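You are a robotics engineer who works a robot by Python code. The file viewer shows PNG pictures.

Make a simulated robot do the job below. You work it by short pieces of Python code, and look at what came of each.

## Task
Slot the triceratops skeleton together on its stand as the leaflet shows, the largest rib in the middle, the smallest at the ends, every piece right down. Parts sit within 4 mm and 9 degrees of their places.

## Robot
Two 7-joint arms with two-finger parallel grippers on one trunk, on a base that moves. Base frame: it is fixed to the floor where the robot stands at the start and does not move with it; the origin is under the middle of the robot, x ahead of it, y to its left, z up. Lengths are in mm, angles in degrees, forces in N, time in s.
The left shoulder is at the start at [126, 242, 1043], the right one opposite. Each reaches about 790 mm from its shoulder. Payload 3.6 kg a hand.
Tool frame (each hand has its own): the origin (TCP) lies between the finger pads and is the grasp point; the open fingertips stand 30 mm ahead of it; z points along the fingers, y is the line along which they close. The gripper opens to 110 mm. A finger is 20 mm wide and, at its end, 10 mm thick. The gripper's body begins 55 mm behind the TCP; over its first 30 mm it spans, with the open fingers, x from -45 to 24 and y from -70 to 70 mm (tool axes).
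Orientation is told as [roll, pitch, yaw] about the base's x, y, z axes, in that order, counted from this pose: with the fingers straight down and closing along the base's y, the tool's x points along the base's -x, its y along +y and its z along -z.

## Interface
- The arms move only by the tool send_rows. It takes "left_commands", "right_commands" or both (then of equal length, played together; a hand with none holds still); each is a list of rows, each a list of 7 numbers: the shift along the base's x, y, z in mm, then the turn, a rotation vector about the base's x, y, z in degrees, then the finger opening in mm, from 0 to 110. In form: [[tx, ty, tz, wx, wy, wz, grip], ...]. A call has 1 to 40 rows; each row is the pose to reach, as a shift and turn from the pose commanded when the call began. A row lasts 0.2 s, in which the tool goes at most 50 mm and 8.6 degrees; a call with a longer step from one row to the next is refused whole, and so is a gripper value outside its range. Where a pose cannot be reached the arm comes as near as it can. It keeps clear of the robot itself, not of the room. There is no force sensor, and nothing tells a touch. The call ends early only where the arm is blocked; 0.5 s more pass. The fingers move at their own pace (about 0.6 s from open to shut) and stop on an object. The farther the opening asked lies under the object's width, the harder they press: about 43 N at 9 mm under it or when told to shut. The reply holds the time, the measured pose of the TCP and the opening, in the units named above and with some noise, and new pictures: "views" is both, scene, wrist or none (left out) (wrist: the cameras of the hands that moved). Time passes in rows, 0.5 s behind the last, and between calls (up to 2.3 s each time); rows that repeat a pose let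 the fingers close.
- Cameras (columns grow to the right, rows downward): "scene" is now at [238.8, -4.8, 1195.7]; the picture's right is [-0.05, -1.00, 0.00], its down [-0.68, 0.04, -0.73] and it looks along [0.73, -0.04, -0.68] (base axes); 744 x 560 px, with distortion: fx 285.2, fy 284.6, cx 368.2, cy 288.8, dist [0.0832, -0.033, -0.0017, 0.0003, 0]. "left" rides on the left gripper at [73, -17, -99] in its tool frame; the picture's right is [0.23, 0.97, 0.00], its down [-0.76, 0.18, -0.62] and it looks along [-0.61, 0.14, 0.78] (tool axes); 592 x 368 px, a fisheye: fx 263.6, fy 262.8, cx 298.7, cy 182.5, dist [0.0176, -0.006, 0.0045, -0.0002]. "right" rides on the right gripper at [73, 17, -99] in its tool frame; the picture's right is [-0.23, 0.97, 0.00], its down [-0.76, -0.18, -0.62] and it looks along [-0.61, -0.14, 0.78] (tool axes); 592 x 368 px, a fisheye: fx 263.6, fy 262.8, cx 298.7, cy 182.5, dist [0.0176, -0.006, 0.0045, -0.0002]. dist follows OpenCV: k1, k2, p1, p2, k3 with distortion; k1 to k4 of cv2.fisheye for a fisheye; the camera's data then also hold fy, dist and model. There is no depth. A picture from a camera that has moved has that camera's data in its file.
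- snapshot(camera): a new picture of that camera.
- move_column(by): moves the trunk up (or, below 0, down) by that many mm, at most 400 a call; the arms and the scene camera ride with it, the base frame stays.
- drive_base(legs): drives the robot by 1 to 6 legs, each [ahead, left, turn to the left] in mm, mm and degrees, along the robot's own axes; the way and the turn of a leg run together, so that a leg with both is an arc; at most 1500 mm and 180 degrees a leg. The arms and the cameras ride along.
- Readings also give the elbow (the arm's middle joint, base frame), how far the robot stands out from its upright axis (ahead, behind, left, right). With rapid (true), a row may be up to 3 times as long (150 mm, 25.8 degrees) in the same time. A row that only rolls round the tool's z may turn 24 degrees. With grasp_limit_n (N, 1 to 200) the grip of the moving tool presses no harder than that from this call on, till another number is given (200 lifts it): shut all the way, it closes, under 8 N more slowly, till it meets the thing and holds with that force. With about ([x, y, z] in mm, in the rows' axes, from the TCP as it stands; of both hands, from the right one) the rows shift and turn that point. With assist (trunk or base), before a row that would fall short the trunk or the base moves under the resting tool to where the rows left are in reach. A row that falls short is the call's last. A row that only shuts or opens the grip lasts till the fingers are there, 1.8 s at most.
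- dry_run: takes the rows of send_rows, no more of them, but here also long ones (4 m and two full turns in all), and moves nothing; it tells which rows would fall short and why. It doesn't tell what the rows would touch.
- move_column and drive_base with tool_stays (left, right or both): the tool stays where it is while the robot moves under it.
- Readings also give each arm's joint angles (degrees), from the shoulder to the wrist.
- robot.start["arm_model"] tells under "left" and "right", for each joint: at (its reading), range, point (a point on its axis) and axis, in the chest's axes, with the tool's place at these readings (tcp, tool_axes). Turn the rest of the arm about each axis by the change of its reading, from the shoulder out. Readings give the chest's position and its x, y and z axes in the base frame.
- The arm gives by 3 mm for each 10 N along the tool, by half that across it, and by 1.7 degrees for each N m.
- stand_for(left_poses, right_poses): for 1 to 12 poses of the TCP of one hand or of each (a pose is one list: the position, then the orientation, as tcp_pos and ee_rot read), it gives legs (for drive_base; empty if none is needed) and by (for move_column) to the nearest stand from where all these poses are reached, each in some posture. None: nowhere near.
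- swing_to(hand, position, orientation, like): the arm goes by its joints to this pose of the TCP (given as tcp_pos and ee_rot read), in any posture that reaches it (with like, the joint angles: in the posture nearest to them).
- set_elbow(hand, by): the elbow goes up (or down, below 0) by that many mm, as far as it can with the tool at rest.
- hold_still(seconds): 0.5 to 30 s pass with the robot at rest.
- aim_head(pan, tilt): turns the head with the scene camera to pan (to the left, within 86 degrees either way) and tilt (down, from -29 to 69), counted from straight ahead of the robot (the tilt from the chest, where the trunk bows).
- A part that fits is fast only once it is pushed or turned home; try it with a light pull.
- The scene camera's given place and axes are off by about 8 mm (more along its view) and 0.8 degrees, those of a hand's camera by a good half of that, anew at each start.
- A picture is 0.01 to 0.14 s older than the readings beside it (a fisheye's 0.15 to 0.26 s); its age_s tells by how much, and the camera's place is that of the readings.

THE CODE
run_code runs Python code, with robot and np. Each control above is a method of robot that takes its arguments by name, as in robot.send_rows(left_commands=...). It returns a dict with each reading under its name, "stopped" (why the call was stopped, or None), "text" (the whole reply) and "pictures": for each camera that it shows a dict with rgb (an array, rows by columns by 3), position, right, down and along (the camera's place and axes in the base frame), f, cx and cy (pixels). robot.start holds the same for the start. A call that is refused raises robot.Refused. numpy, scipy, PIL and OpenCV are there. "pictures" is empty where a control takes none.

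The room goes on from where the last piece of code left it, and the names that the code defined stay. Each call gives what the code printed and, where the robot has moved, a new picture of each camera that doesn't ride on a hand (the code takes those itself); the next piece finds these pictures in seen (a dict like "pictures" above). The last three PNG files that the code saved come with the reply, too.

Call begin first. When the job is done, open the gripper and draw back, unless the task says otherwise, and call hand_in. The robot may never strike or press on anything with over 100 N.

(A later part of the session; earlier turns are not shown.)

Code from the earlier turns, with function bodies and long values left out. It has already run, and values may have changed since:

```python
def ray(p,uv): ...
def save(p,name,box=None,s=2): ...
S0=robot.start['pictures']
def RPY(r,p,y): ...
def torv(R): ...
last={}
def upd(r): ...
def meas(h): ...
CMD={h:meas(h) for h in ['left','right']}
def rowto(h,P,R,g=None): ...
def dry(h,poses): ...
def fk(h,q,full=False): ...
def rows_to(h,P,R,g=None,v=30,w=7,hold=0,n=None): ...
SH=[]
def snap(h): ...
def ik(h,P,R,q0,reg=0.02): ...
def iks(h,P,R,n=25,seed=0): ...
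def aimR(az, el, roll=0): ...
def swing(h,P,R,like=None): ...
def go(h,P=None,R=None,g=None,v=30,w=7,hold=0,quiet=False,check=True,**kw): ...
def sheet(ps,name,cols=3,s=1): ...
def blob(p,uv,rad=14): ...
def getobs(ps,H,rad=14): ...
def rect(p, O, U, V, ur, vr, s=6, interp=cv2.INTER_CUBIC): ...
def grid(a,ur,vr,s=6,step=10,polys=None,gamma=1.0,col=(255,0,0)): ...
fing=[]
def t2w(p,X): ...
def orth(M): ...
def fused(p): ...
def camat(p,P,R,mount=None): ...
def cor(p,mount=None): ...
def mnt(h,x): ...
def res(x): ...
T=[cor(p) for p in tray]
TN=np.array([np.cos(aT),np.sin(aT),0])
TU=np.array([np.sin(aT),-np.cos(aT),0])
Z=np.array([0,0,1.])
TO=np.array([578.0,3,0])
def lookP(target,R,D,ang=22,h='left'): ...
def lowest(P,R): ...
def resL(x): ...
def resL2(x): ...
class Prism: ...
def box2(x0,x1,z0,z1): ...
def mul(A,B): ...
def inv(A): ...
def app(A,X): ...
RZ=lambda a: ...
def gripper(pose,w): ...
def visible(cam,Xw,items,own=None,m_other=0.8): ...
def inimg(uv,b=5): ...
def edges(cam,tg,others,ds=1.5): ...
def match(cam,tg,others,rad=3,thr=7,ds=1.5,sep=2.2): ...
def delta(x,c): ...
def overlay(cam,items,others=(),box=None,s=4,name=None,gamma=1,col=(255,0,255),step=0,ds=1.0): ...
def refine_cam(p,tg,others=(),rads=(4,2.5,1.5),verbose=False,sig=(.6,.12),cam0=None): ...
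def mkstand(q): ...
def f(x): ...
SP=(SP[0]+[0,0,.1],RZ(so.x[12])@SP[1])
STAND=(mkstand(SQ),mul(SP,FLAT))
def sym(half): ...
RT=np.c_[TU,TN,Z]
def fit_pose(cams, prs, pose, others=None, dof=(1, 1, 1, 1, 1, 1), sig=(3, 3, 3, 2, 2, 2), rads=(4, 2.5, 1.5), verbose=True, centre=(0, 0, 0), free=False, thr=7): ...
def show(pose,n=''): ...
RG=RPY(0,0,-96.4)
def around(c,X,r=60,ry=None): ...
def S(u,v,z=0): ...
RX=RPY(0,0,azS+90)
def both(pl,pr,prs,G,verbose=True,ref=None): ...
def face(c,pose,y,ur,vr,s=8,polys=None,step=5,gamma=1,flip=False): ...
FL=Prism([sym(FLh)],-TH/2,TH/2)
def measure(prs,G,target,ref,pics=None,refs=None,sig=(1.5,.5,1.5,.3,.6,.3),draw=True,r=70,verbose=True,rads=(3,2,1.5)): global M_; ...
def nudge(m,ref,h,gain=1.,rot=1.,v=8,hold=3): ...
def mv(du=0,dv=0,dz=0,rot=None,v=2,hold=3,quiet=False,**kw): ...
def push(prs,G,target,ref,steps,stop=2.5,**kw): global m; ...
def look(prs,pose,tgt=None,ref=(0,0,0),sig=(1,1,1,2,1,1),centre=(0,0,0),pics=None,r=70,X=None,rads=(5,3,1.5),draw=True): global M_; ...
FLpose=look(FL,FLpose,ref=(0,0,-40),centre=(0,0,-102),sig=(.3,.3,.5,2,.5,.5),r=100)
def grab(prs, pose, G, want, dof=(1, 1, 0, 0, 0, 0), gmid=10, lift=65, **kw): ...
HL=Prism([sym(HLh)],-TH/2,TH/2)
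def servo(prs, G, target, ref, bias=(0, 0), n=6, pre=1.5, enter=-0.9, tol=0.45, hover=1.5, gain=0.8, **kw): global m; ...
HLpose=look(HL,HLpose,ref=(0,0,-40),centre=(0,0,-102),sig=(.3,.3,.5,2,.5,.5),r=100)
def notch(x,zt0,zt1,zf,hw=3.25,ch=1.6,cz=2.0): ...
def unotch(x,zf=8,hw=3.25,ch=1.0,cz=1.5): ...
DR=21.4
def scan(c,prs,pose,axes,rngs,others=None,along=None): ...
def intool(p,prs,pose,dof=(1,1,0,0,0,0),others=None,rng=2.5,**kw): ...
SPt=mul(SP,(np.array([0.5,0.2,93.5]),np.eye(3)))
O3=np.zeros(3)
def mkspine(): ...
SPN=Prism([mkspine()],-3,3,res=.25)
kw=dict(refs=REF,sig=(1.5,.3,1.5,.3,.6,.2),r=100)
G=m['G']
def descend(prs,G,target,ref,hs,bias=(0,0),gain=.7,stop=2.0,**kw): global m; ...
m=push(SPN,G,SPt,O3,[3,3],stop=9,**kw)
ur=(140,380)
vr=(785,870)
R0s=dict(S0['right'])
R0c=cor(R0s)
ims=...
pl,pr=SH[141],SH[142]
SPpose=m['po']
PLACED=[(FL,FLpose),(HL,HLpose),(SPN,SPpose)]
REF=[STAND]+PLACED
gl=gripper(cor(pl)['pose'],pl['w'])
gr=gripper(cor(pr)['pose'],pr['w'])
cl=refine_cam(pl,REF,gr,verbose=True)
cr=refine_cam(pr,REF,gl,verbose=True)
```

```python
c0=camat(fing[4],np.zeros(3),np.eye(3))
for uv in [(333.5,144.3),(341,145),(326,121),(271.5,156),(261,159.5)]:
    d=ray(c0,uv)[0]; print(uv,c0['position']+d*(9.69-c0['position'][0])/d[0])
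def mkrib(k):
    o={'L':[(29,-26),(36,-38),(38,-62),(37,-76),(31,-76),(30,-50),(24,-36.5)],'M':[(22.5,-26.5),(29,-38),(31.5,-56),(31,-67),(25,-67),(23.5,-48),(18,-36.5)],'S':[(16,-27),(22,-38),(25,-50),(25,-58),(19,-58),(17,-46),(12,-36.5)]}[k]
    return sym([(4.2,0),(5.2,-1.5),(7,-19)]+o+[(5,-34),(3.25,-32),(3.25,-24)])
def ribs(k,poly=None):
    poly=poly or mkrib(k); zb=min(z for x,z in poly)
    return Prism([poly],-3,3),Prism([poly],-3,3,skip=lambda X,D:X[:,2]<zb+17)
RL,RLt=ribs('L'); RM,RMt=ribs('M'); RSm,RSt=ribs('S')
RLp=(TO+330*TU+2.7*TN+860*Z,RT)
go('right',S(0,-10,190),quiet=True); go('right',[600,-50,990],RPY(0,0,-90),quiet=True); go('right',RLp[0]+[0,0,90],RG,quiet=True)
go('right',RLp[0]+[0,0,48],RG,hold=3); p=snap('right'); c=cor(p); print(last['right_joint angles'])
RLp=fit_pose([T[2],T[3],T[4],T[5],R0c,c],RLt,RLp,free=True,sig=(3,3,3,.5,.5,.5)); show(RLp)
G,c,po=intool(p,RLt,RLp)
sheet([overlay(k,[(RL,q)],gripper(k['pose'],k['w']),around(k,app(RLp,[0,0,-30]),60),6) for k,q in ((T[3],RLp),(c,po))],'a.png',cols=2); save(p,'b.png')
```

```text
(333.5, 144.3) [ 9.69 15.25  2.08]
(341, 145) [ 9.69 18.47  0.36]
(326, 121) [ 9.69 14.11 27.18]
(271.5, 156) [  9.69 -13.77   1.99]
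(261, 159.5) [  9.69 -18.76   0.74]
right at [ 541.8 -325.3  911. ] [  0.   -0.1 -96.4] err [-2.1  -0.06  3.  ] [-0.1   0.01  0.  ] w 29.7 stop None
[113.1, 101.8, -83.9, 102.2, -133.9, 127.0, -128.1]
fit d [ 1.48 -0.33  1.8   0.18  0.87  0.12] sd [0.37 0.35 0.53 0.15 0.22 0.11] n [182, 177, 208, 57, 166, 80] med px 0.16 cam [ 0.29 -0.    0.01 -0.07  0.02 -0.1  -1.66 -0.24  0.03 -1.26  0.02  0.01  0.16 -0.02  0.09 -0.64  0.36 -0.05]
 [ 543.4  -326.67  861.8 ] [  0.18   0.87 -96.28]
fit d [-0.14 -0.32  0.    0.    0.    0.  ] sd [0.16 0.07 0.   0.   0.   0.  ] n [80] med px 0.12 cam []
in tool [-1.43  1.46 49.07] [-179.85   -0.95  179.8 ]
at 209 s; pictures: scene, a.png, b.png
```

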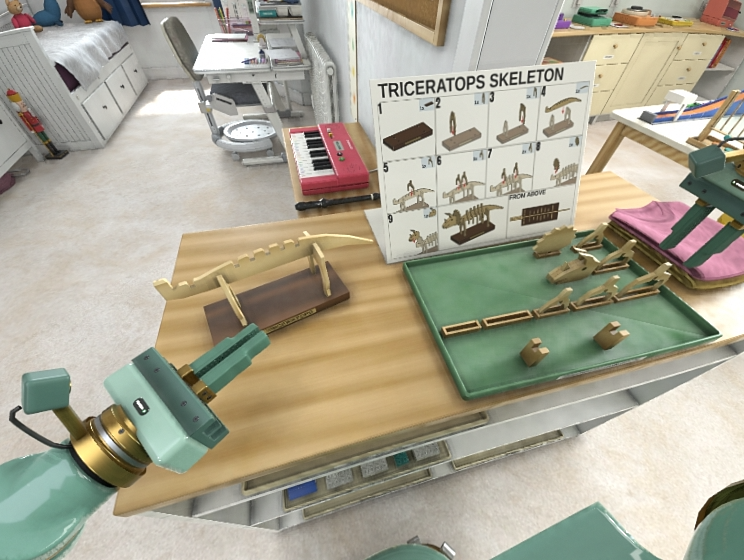

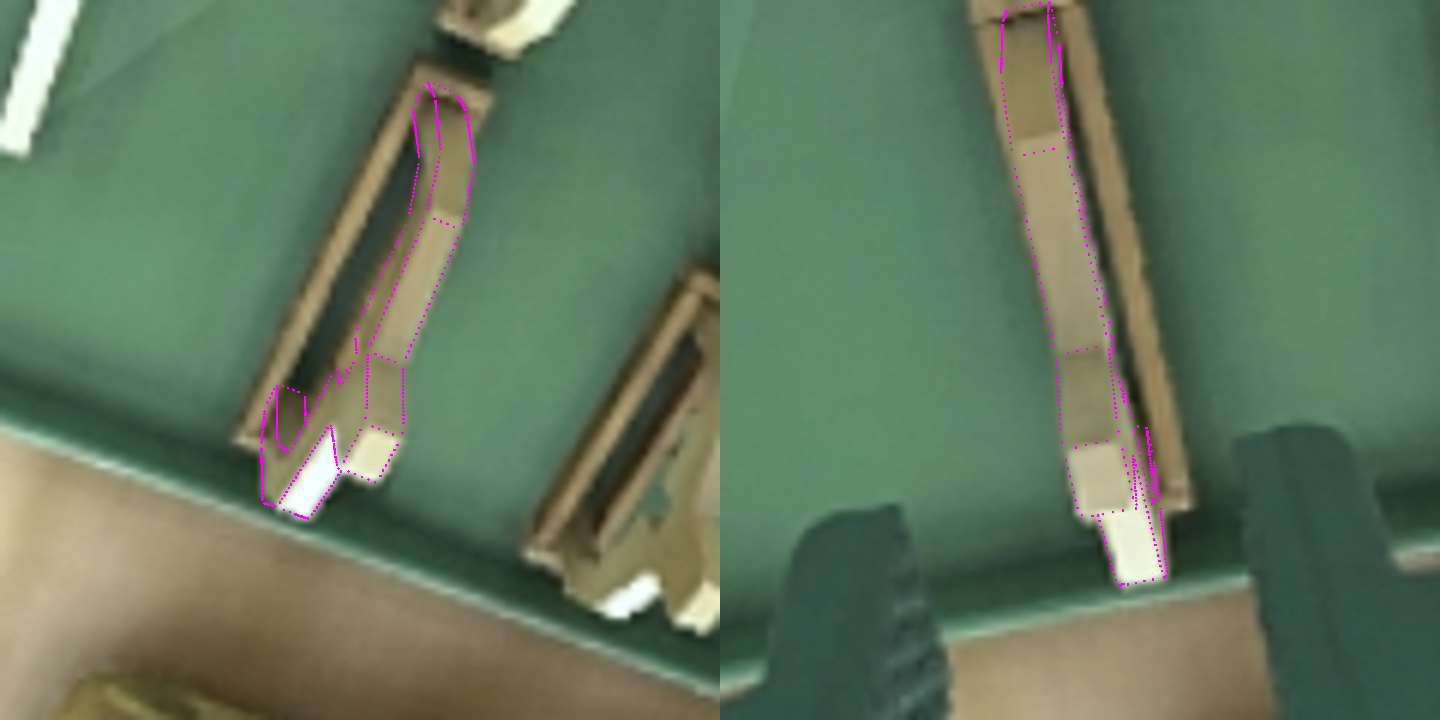

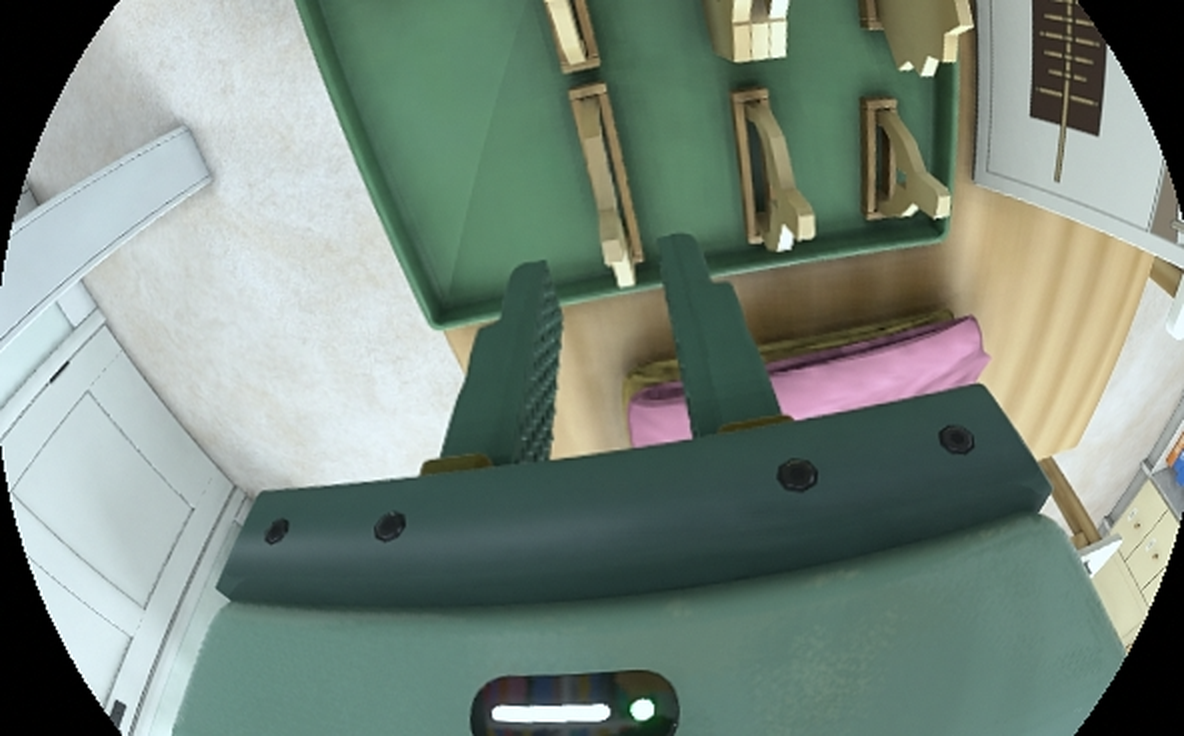

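```python
FING=Prism([[(0,30),(8,30),(10.5,26),(10.5,2),(14.8,1),(16,-55),(0,-55)]],-10,10,res=.5)
RLp=(po[0],RT)
G=grab(RLt,RLp,G,(0,0,18.5),lift=75)
```

```text
right at [ 542.8 -329.   887.1] [  0.   -0.1 -96.4] err [-2.39 -2.17  1.67] [-0.1   0.01  0.  ] w 29.7 stop None
fit d [-0.31 -0.19  0.    0.    0.    0.  ] sd [0.2  0.06 0.   0.   0.   0.  ] n [88] med px 0.17 cam []
in tool [ 1.06  0.54 24.91] [180.    -0.12 179.87]
right at [ 545.5 -326.3  878.6] [  0.   -0.1 -96.4] err [-0.21 -0.27  1.17] [-0.1   0.01  0.  ] w 29.7 stop None
fit d [-0.21 -0.06  0.    0.    0.    0.  ] sd [0.23 0.06 0.   0.   0.   0.  ] n [99] med px 0.24 cam []
in tool [ 0.32 -0.14 16.74] [-180.     -0.06  179.91]
right at [ 545.  -326.   878.9] [  0.   -0.1 -96.5] err [-0.71  0.03  1.47] [-0.1   0.01 -0.1 ] w 4.6 stop None
fit d [ 0.37 -0.42  0.    0.    0.    0.  ] sd [0.21 0.09 0.   0.   0.   0.  ] n [49] med px 0.17 cam []
in tool [ 1.23 -0.   17.04] [-179.96   -0.06  179.85]
right at [ 544.6 -326.1  953. ] [ -0.1   0.  -96.5] err [-1.11 -0.07  0.57] [ 0.01  0.1  -0.1 ] w 4.6 stop None
fit d [-0.33 -0.43  0.    0.    0.    0.  ] sd [0.27 0.08 0.   0.   0.   0.  ] n [55] med px 0.2 cam []
in tool [ 1.06  0.07 17.04] [-179.96   -0.06  179.85]
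at 216 s; pictures: scene, a.png
```

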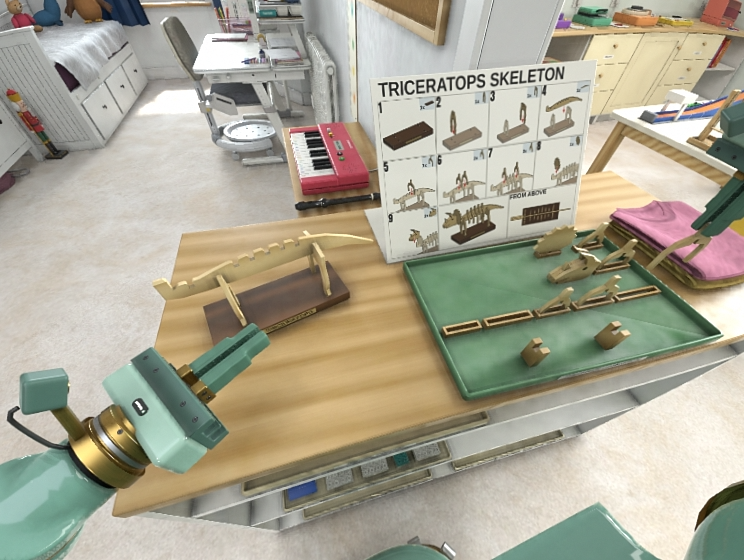

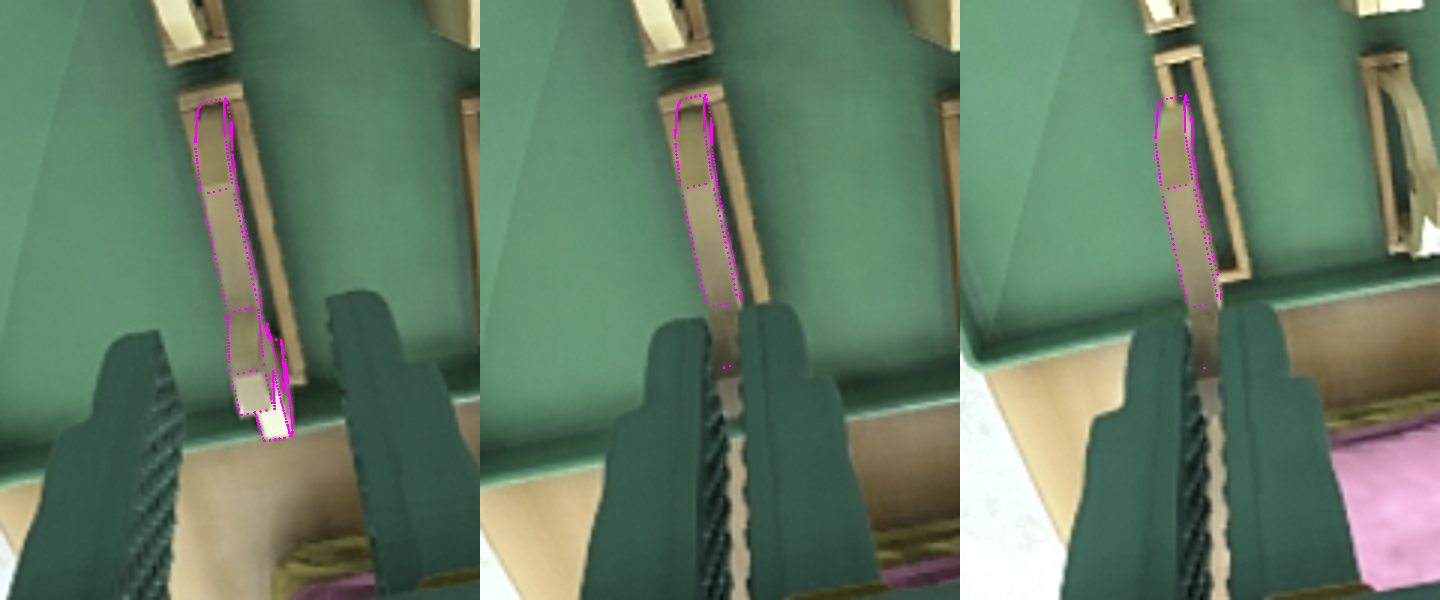

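```python
def present():
    go('right',[CMD['right'][0][0],CMD['right'][0][1],1000],quiet=True,v=20); go('right',[590,-40,1000],RPY(0,0,-60),quiet=True); go('right',S(60,-80,195),RX,quiet=True)
    go('right',S(-10,-80,170),hold=3,v=15); return snap('left'),snap('right')
pl,pr=present(); cl,cr=both(pl,pr,RL,G,ref=REF); po=mul(cr['pose'],G); show(mul(inv(SP),po))
save(face(cl,po,3,(-50,50),(-85,10),12,[np.r_[RL.loops[0],RL.loops[0][:1]]]),'a.png',s=1); save(pl,'b.png')
```

```text
right at [648.  242.1 975.1] [ 0.1  0.1 10.1] err [-0.83 -1.49  1.64] [ 0.08  0.12 -0.23] w 4.6 stop None
cam 149 right shift [ 0.6  -2.09 -0.66  0.33  0.1   0.18] n 1163 rms 0.37
cam 148 left shift [ 0.48 -1.72 -0.87  0.29 -0.36  0.  ] n 1151 rms 0.4
 [ -6.73 -81.19 154.05] [ 0.5   0.22 90.1 ]
at 224 s; pictures: scene, a.png, b.png
```

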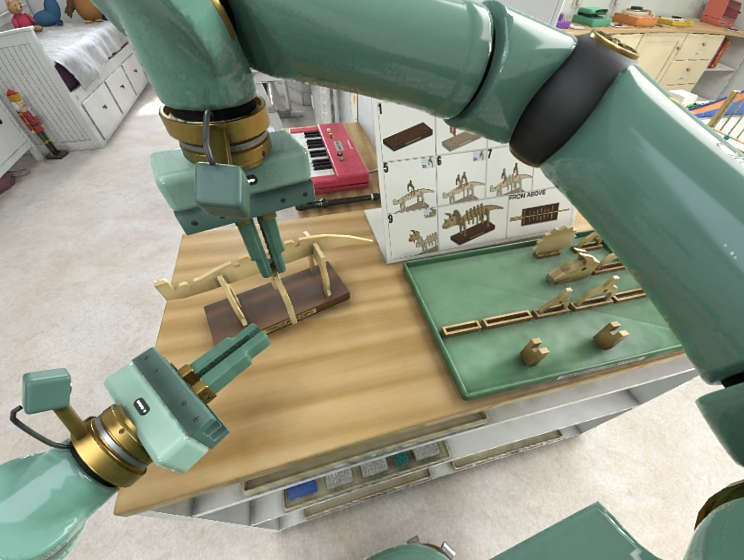

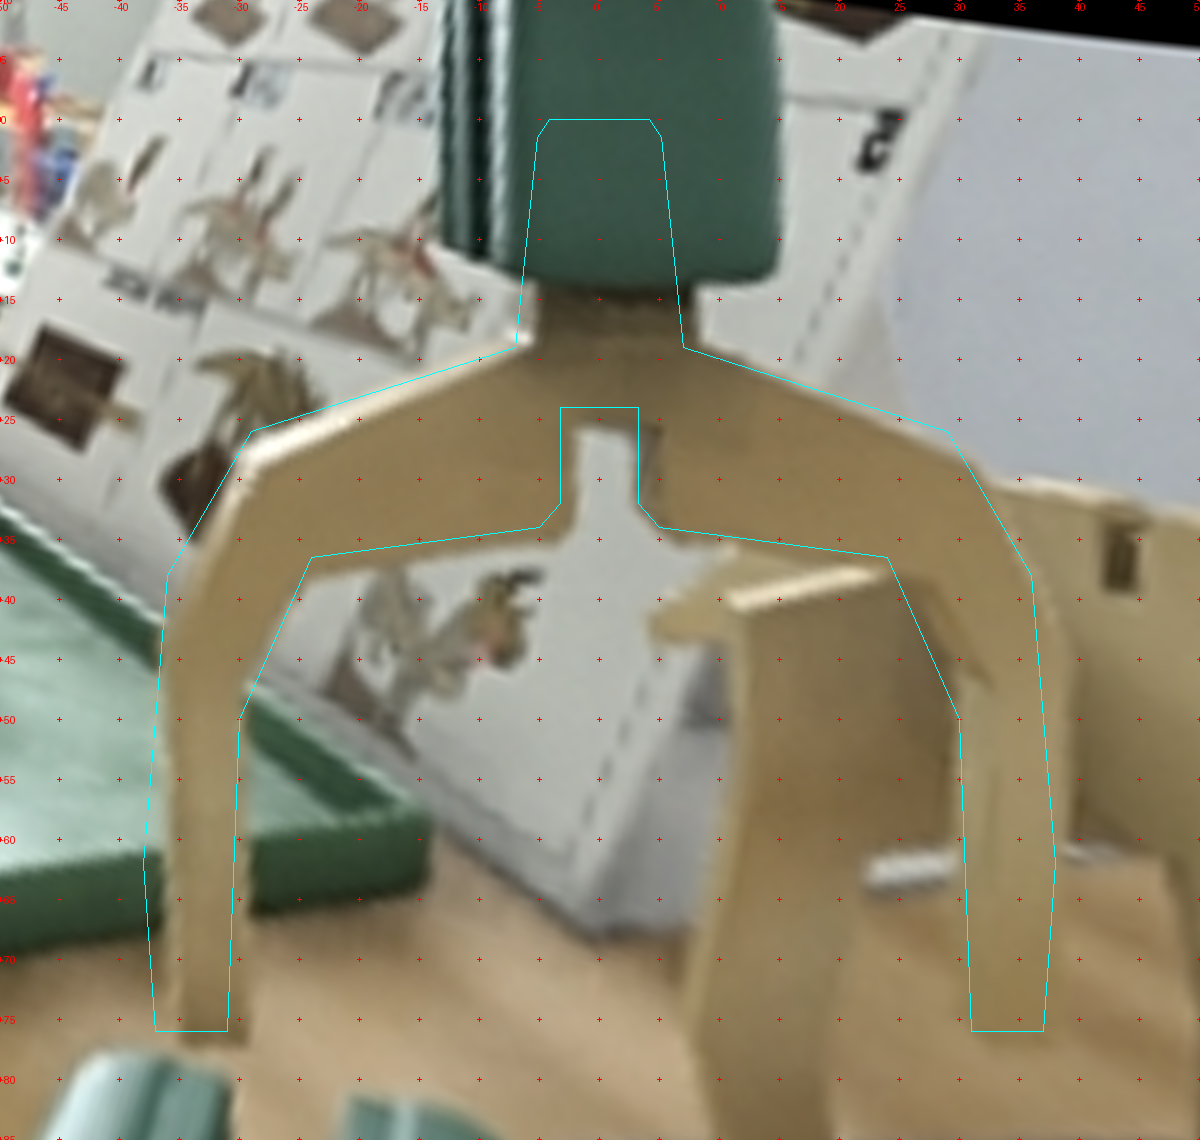

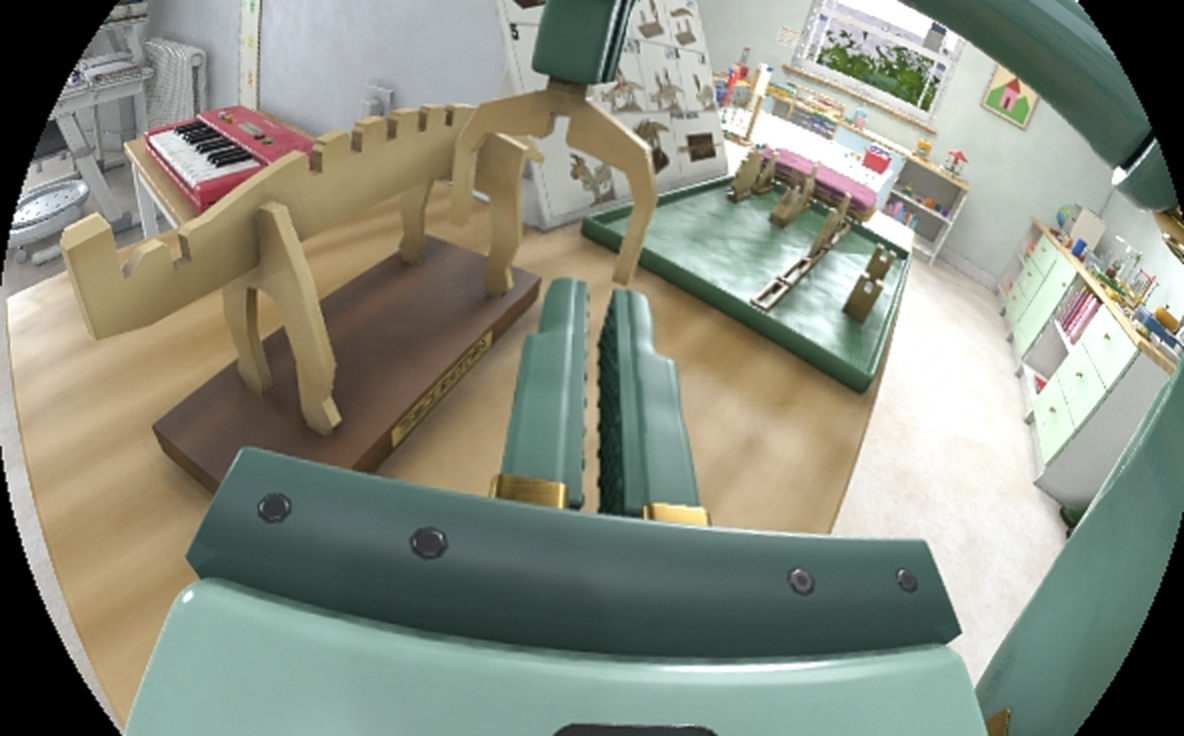

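```python
def ribpoly(o): return sym([(4.2,0),(5.2,-1.5),(7,-18.5)]+o+[(5,-34),(3.25,-32),(3.25,-24)])
RL,RLt=ribs('L',ribpoly([(30,-27.3),(37.7,-41),(37.5,-60),(36.3,-75.5),(31,-75.5),(31,-46),(25.8,-36.5)]))
Rref=np.array([0,0,-24.]); FLOOR={-2:23.6,-1:26.3,0:26.8,1:26.3,2:24}
def ribtarget(k): return mul(SPpose,(np.array([k*DR,0,FLOOR[k]+24]),RZ(90)))
kwr=dict(refs=REF,sig=(1.5,.3,1.5,.3,1,.3),r=70)
G=mul(G,(np.array([1.4,0,-1.5]),np.eye(3))); Tg=ribtarget(0)
m=measure(RL,G,Tg,Rref,pics=(pl,pr),draw=False,**kwr); G=m['G']; show(G)
go('right',S(0,-80,230),quiet=True); go('right',S(0,0,230),quiet=True); go('right',S(0,0,180),v=12,hold=3)
m=measure(RL,G,Tg,Rref,**kwr); show(m['G'])
```

```text
cam 149 right shift [ 0.6  -2.09 -0.66  0.33  0.1   0.18] n 1163 rms 0.37
cam 148 left shift [ 0.48 -1.72 -0.87  0.3  -0.36  0.  ] n 1149 rms 0.4
fit d [ 0.41 -0.48  0.24  1.    0.17  0.13] sd [0.12 0.11 0.08 0.33 0.19 0.18] n [219, 72] med px 0.3 cam []
ERR u,v,z [ -7.1  -79.34  29.5 ] rot [-0.6   1.13  0.13]  (own cam only [ -7.58 -79.76  29.27] )
 [-0.83 -0.83 18.31] [-178.96   -0.23  179.73]
right at [727.3 247.7 984.9] [ 0.1  0.1 10.1] err [-2.03 -0.4   1.44] [ 0.08  0.12 -0.23] w 4.6 stop None
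cam 151 right shift [ 0.54 -1.05 -0.84  0.21  0.01  0.06] n 1175 rms 0.4
cam 150 left shift [ 0.35 -1.26 -0.8   0.28 -0.31  0.06] n 1147 rms 0.41
fit d [-0.03 -0.04  0.07 -0.46  0.17 -0.01] sd [0.15 0.1  0.09 0.26 0.24 0.15] n [230, 76] med px 0.24 cam []
ERR u,v,z [ 0.76 -0.69 38.93] rot [-0.66  0.54  0.01]  (own cam only [ 0.72 -0.66 38.87] )
 [-0.87 -0.67 18.24] [-179.42   -0.4   179.74]
at 228 s; pictures: scene, a.png
```

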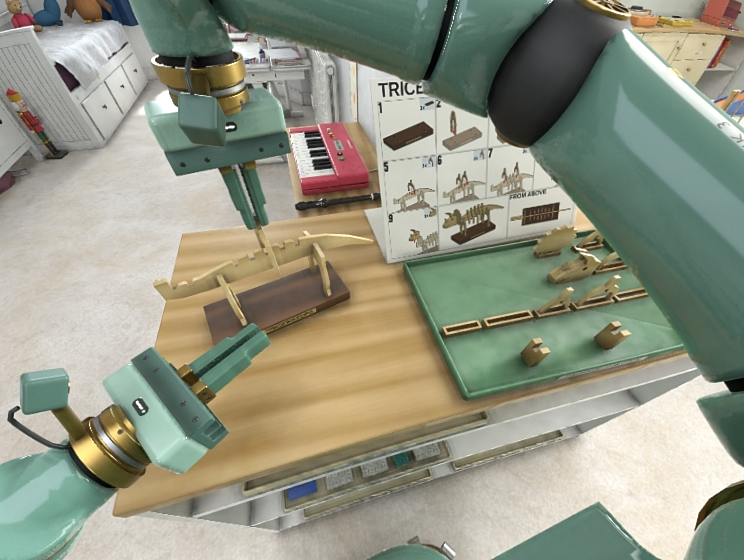

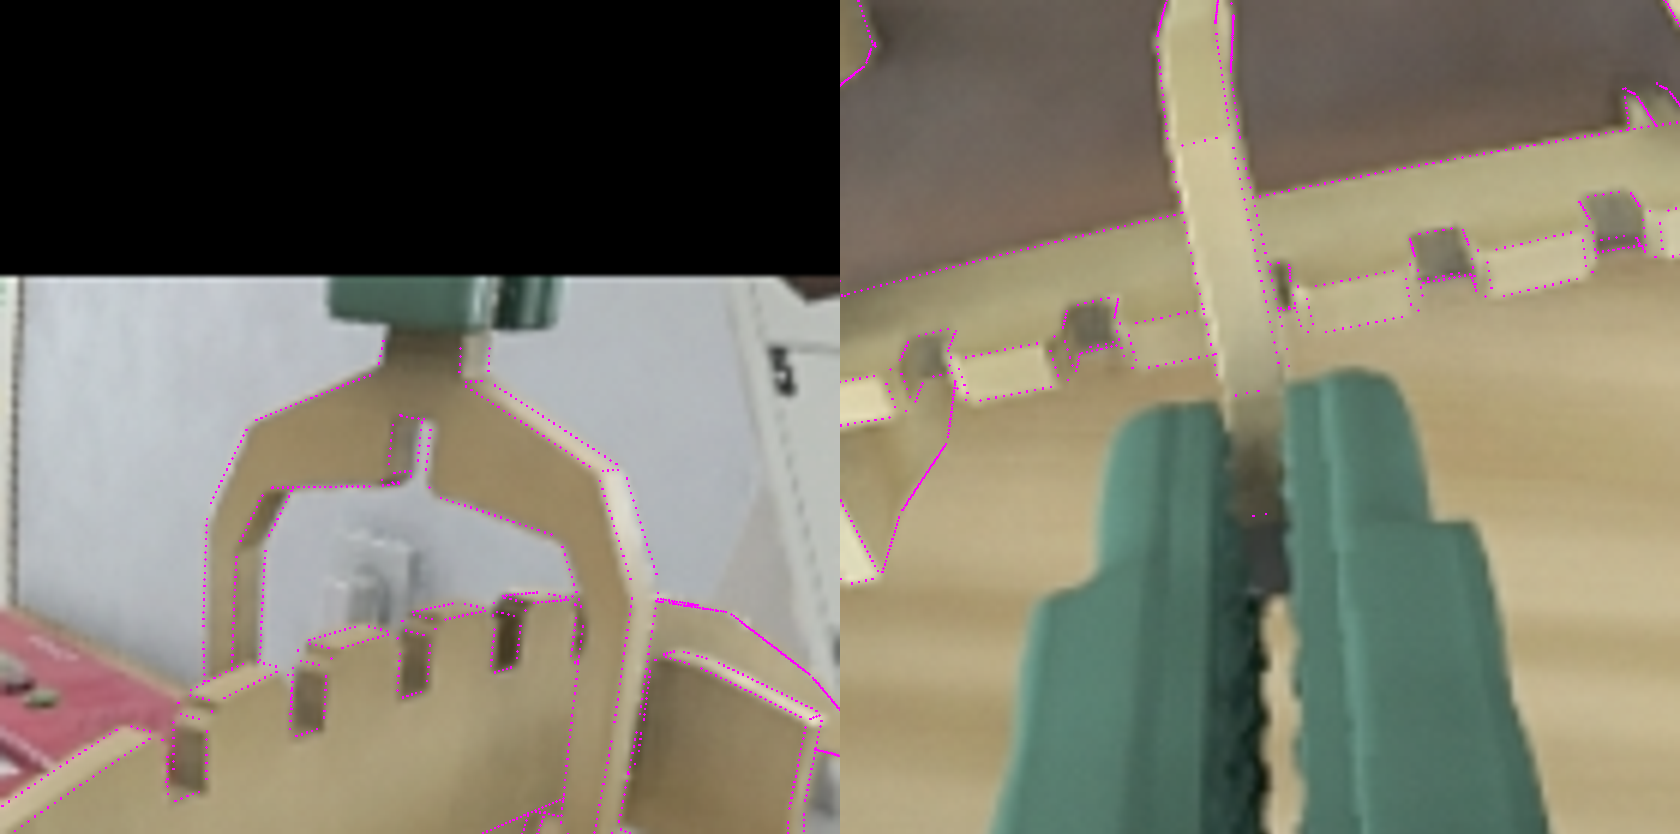

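```python
G=m['G']; descend(RL,G,Tg,Rref,[24,18,12,7,2],**kwr)
```

```text
ERR u,v,z [ 1.24  0.55 23.4 ] rot [-0.75  0.37 -0.21]  (own cam only [ 1.2   0.66 23.1 ] )
ERR u,v,z [ 0.36  0.52 19.04] rot [-0.87  0.39 -0.25]  (own cam only [ 0.27  0.43 18.96] )
ERR u,v,z [-1.05 -0.12 12.2 ] rot [-0.8   0.38 -0.4 ]  (own cam only [-1.16  0.01 12.01] )
ERR u,v,z [ 0.38 -0.06  7.07] rot [-0.73  0.41 -0.18]  (own cam only [0.34 0.02 6.87] )
ERR u,v,z [0.39 0.31 1.75] rot [-0.42  0.67  0.03]  (own cam only [0.4  0.44 1.62] )
at 233 s; pictures: scene, a.png
```

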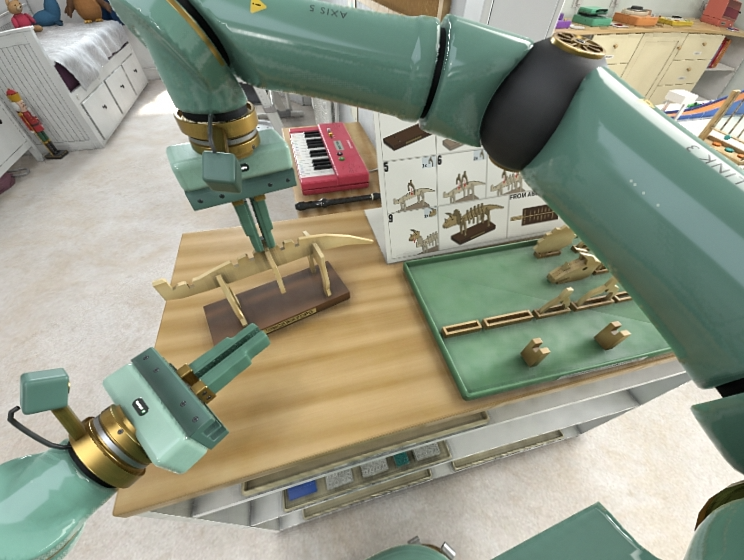

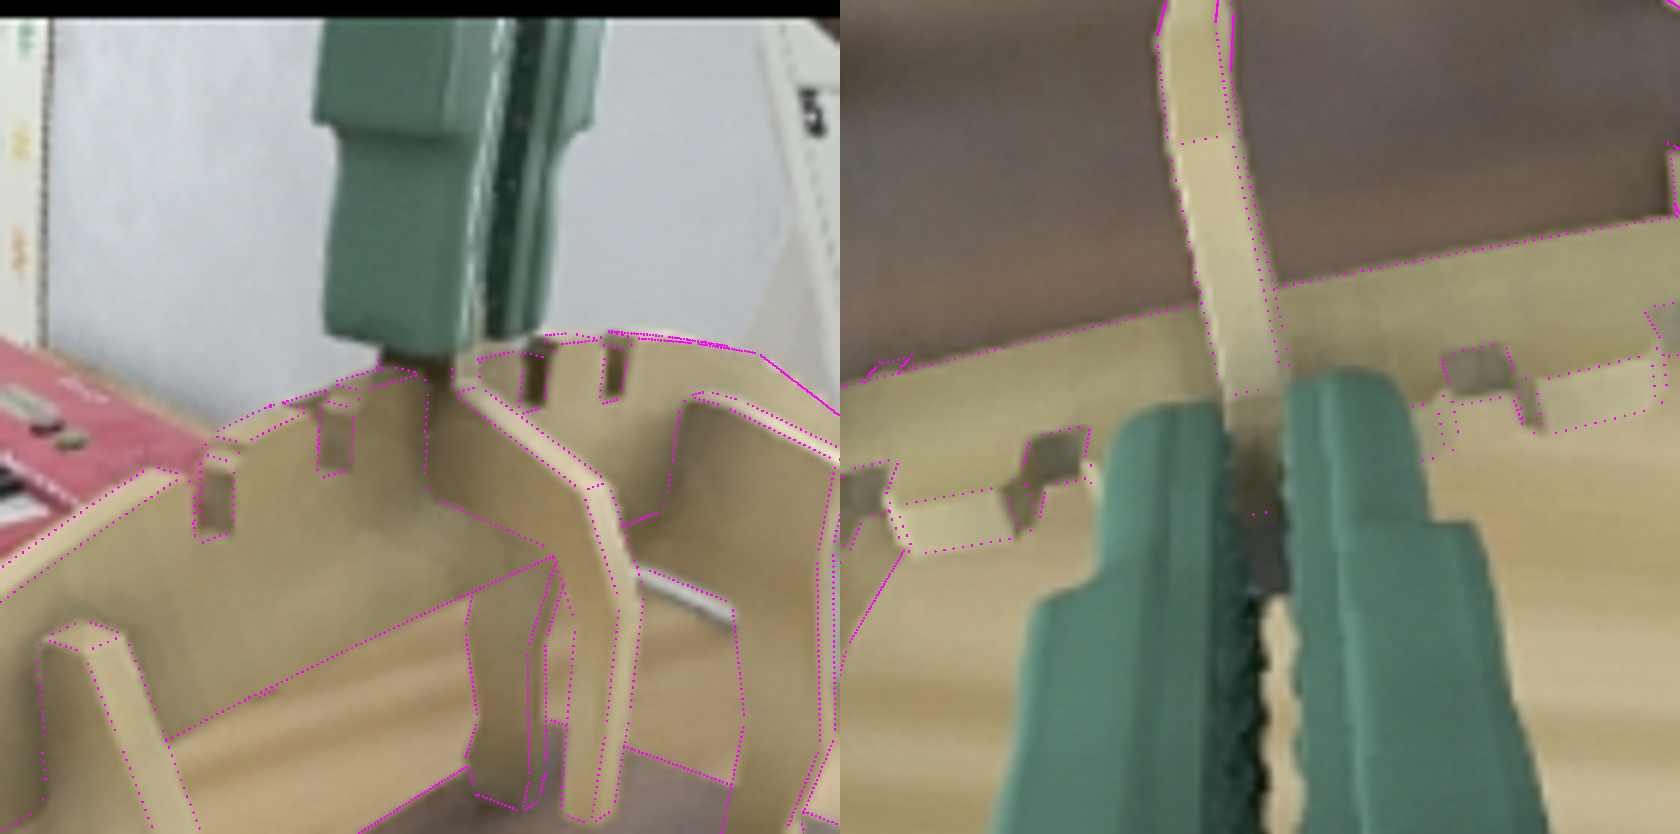

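```python
m=push(RL,G,Tg,Rref,[3,2.5],stop=9,**kwr)
def release(unload,g1=10,up=35):
    mv(dz=unload,hold=1,quiet=True); go('right',g=g1,hold=3,check=False); mv(dz=12,v=4,hold=0,quiet=True); mv(dz=up-12,v=10,quiet=True)
def check(prs,pose,target,ref,r=90,sig=(1,1,1,2,2,2)):
    pl,pr=snap('left'),snap('right'); prs=prs if isinstance(prs,list) else [prs]; me=[(q,pose) for q in prs]
    gl=gripper(cor(pl)['pose'],pl['w']); gr=gripper(cor(pr)['pose'],pr['w'])
    cl=refine_cam(pl,REF,me+gr); cr=refine_cam(pr,REF,me+gl)
    po=fit_pose([cl,cr],prs,pose,others=REF+gl+gr,sig=sig,centre=ref,rads=(4,2.5,1.5))
    print('SEAT u,v,z',SP[1].T@(app(po,ref)-app(target,ref)),'rot',SP[1].T@torv(po[1]@target[1].T))
    sheet([overlay(c,[(q,po) for q in prs]+REF,gl+gr,around(c,app(po,ref),r),int(round(400/r)),gamma=.8) for c in(cl,cr)],'a.png',cols=2); return po
if abs(m['e'][2])<1:
    release(3.3); po=check(RL,m['po'],Tg,Rref); PLACED.append((RL,po)); REF.append(PLACED[-1])
```

```text
right at [728.5 249.3 945. ] [ 0.1  0.1 10.1] err [-0.48  0.06  2.18] [ 0.08  0.12 -0.23] w 4.6 stop None
ERR u,v,z [ 0.41  0.16 -0.3 ] rot [-0.61  0.79  0.08]  (own cam only [ 0.37  0.16 -0.09] )
   lag 1.0
right at [728.6 249.6 944.8] [ 0.1  0.1 10.1] err [-0.38  0.36  4.48] [ 0.08  0.12 -0.23] w 4.6 stop None
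ERR u,v,z [ 0.47  0.34 -0.45] rot [-0.46  0.96  0.2 ]  (own cam only [ 0.46  0.23 -0.19] )
   lag 3.3
right at [728.6 249.  945.3] [ 0.1  0.1 10.1] err [-0.38 -0.24  1.68] [ 0.08  0.12 -0.23] w 9.2 stop None
fit d [-0.24  0.45  0.46 -0.27 -0.22  0.33] sd [0.12 0.08 0.15 0.27 0.26 0.21] n [163, 99] med px 0.22 cam []
SEAT u,v,z [0.03 0.1  0.02] rot [-0.23  0.69  0.53]
at 240 s; pictures: scene, a.png
```

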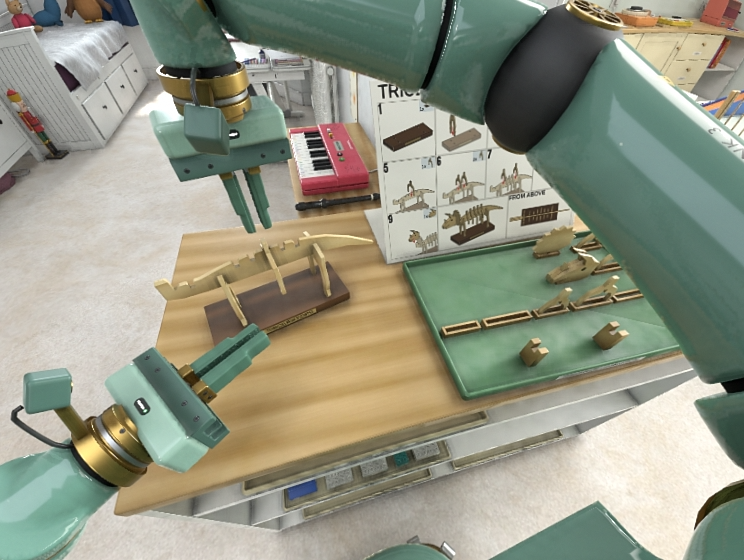

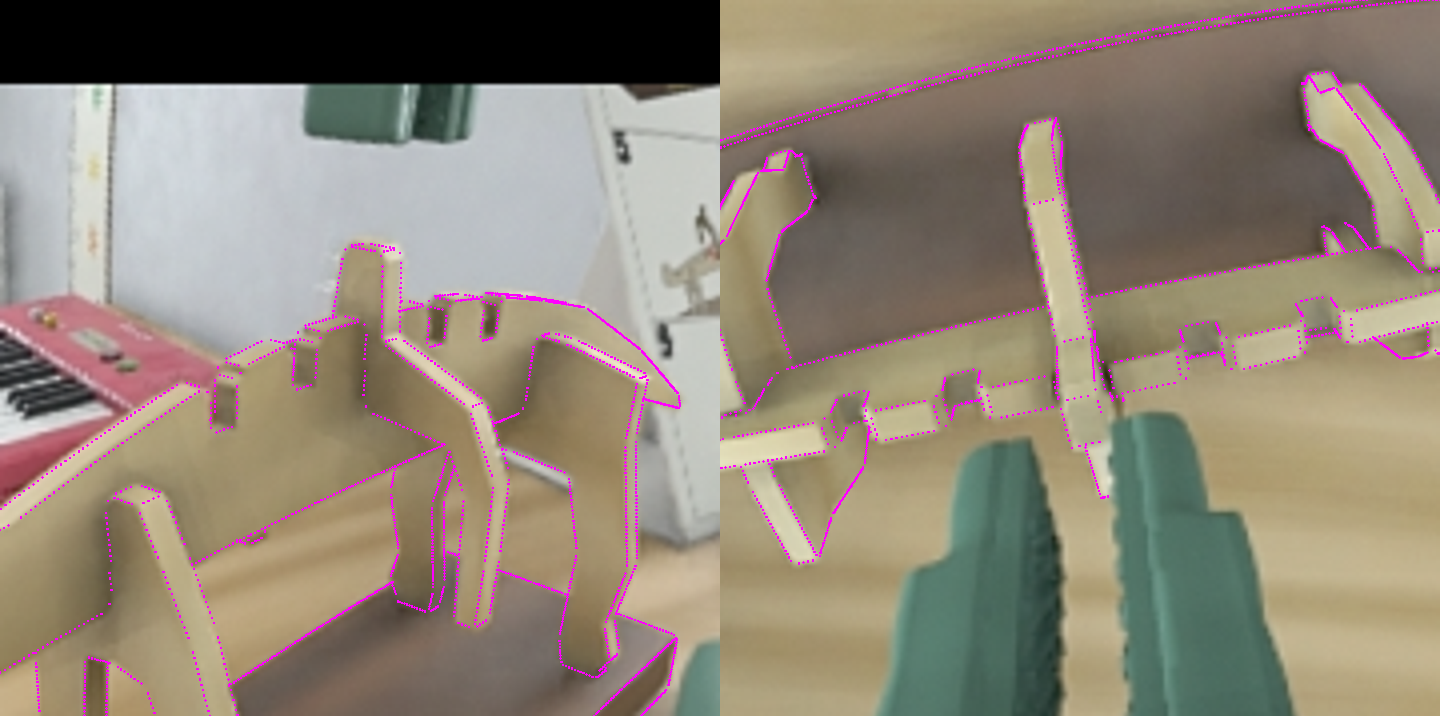

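```python
RM,RMt=ribs('M',ribpoly([(22.5,-27.3),(30,-41),(30,-55),(29,-67),(23.5,-67),(23.5,-46),(18.5,-36.5)]))
def hover(prs,pose,views,h=48,g=30,sig=(3,3,3,.3,.3,.3)):
    P=CMD['right'][0]; go('right',[P[0],P[1],1000],g=g,quiet=True); go('right',[590,-50,1000],RPY(0,0,-90),quiet=True); go('right',[pose[0][0],pose[0][1],pose[0][2]+h+45],RG,quiet=True)
    go('right',pose[0]+[0,0,h],RG,hold=3,v=15); p=snap('right'); c=cor(p)
    po=fit_pose(views+[c],prs,pose,free=True,sig=sig); show(po); pose=(po[0],pose[1])
    G,c,po=intool(p,prs,pose); it=lambda q:[(k,q) for k in (prs if isinstance(prs,list) else [prs])]
    sheet([overlay(k,it(q),gripper(k['pose'],k['w']),around(k,app(pose,[0,0,-25]),50),6) for k,q in ((views[0],pose),(c,po))],'b.png',cols=2)
    return G,po
G,po=hover(RMt,(TO+246.8*TU+2.5*TN+852.5*Z,RT),[T[3],T[2],T[4],T[5],R0c])
```

```text
right at [ 552.7 -243.9  901.8] [  0.    0.1 -96.6] err [-0.27 -1.36  1.3 ] [ 0.1  -0.01 -0.2 ] w 30.3 stop None
fit d [-0.48  0.37  1.11  0.12  0.18  0.19] sd [0.19 0.27 0.37 0.15 0.2  0.14] n [163, 168, 160, 108, 147, 48] med px 0.16 cam [ 0.31  0.06 -0.    0.67  0.08 -0.06 -0.72 -0.   -0.   -0.09  0.03 -0.03  0.04 -0.04  0.02 -0.61 -0.3   0.07]
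 [ 553.39 -242.11  853.61] [  0.12   0.18 -96.21]
fit d [-0.56 -0.37  0.    0.    0.    0.  ] sd [0.23 0.11 0.   0.   0.   0.  ] n [49] med px 0.36 cam []
in tool [ 1.58  0.81 47.26] [-179.89    0.1   179.79]
at 247 s; pictures: scene, b.png
```

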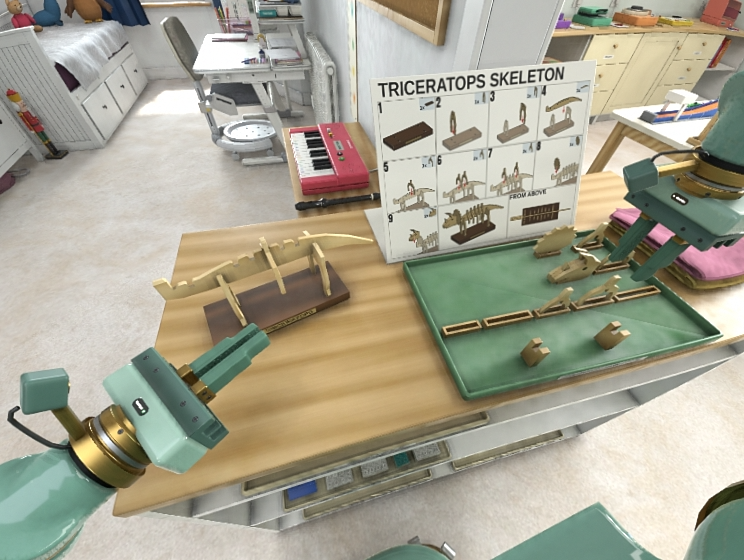

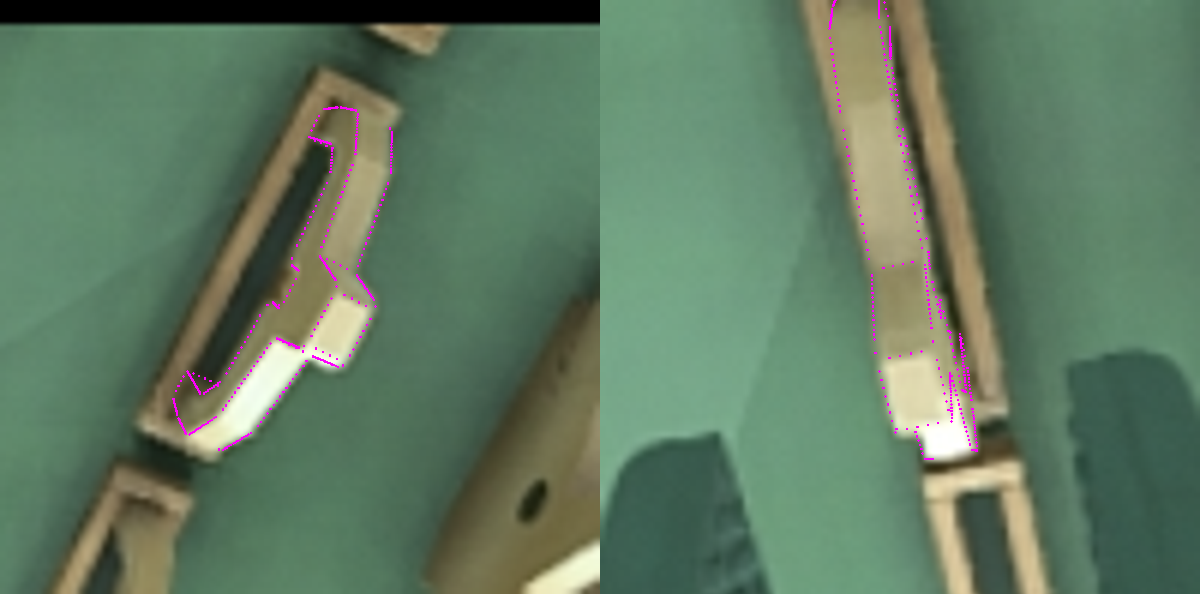

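```python
G=grab(RMt,po,G,(0,0,19.3),lift=75)
pl,pr=present(); cl,cr=both(pl,pr,RM,G,ref=REF); po=mul(cr['pose'],G)
save(face(cl,po,3,(-45,45),(-75,5),10,[np.r_[RM.loops[0],RM.loops[0][:1]]]),'b.png',s=1)
```

```text
right at [ 552.3 -242.7  880. ] [  0.    0.1 -96.6] err [-1.66 -1.63 -0.54] [ 0.1  -0.01 -0.2 ] w 30.3 stop None
fit d [-0.21 -0.18  0.    0.    0.    0.  ] sd [0.21 0.08 0.   0.   0.   0.  ] n [52] med px 0.2 cam []
in tool [ 0.62  0.38 26.48] [-179.99    0.12  179.79]
right at [ 552.4 -242.2  874.5] [  0.    0.1 -96.6] err [-1.92 -1.59  1.96] [ 0.1  -0.01 -0.2 ] w 30.3 stop None
fit d [-0.09 -0.28  0.    0.    0.    0.  ] sd [0.18 0.08 0.   0.   0.   0.  ] n [49] med px 0.23 cam []
in tool [-1.24  0.62 20.14] [-179.94    0.12  179.83]
right at [ 552.6 -241.9  874.4] [  0.1   0.1 -96.6] err [-1.72 -1.29  1.86] [ 0.09 -0.11 -0.2 ] w 4.7 stop None
fit d [ 0.05 -0.55  0.    0.    0.    0.  ] sd [0.33 0.11 0.   0.   0.   0.  ] n [28] med px 0.23 cam []
in tool [-1.57 -0.17 19.99] [179.99   0.12 179.82]
right at [ 554.2 -242.1  947.2] [  0.    0.1 -96.6] err [-0.12 -1.49 -0.34] [ 0.1  -0.01 -0.2 ] w 4.7 stop None
fit d [-0.21 -0.5   0.    0.    0.    0.  ] sd [0.28 0.09 0.   0.   0.   0.  ] n [31] med px 0.09 cam []
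in tool [-1.36 -0.17 19.99] [179.99   0.12 179.82]
right at [646.6 242.7 973.5] [-0.   0.1 10.4] err [-2.23 -0.89  0.04] [-0.02  0.1   0.07] w 4.7 stop None
cam 174 right shift [ 0.78 -1.61 -1.12  0.17  0.08  0.17] n 1138 rms 0.38
cam 173 left shift [ 1.33 -1.22 -1.12  0.25 -0.37  0.1 ] n 1292 rms 0.43
at 261 s; pictures: scene, a.png, b.png
```

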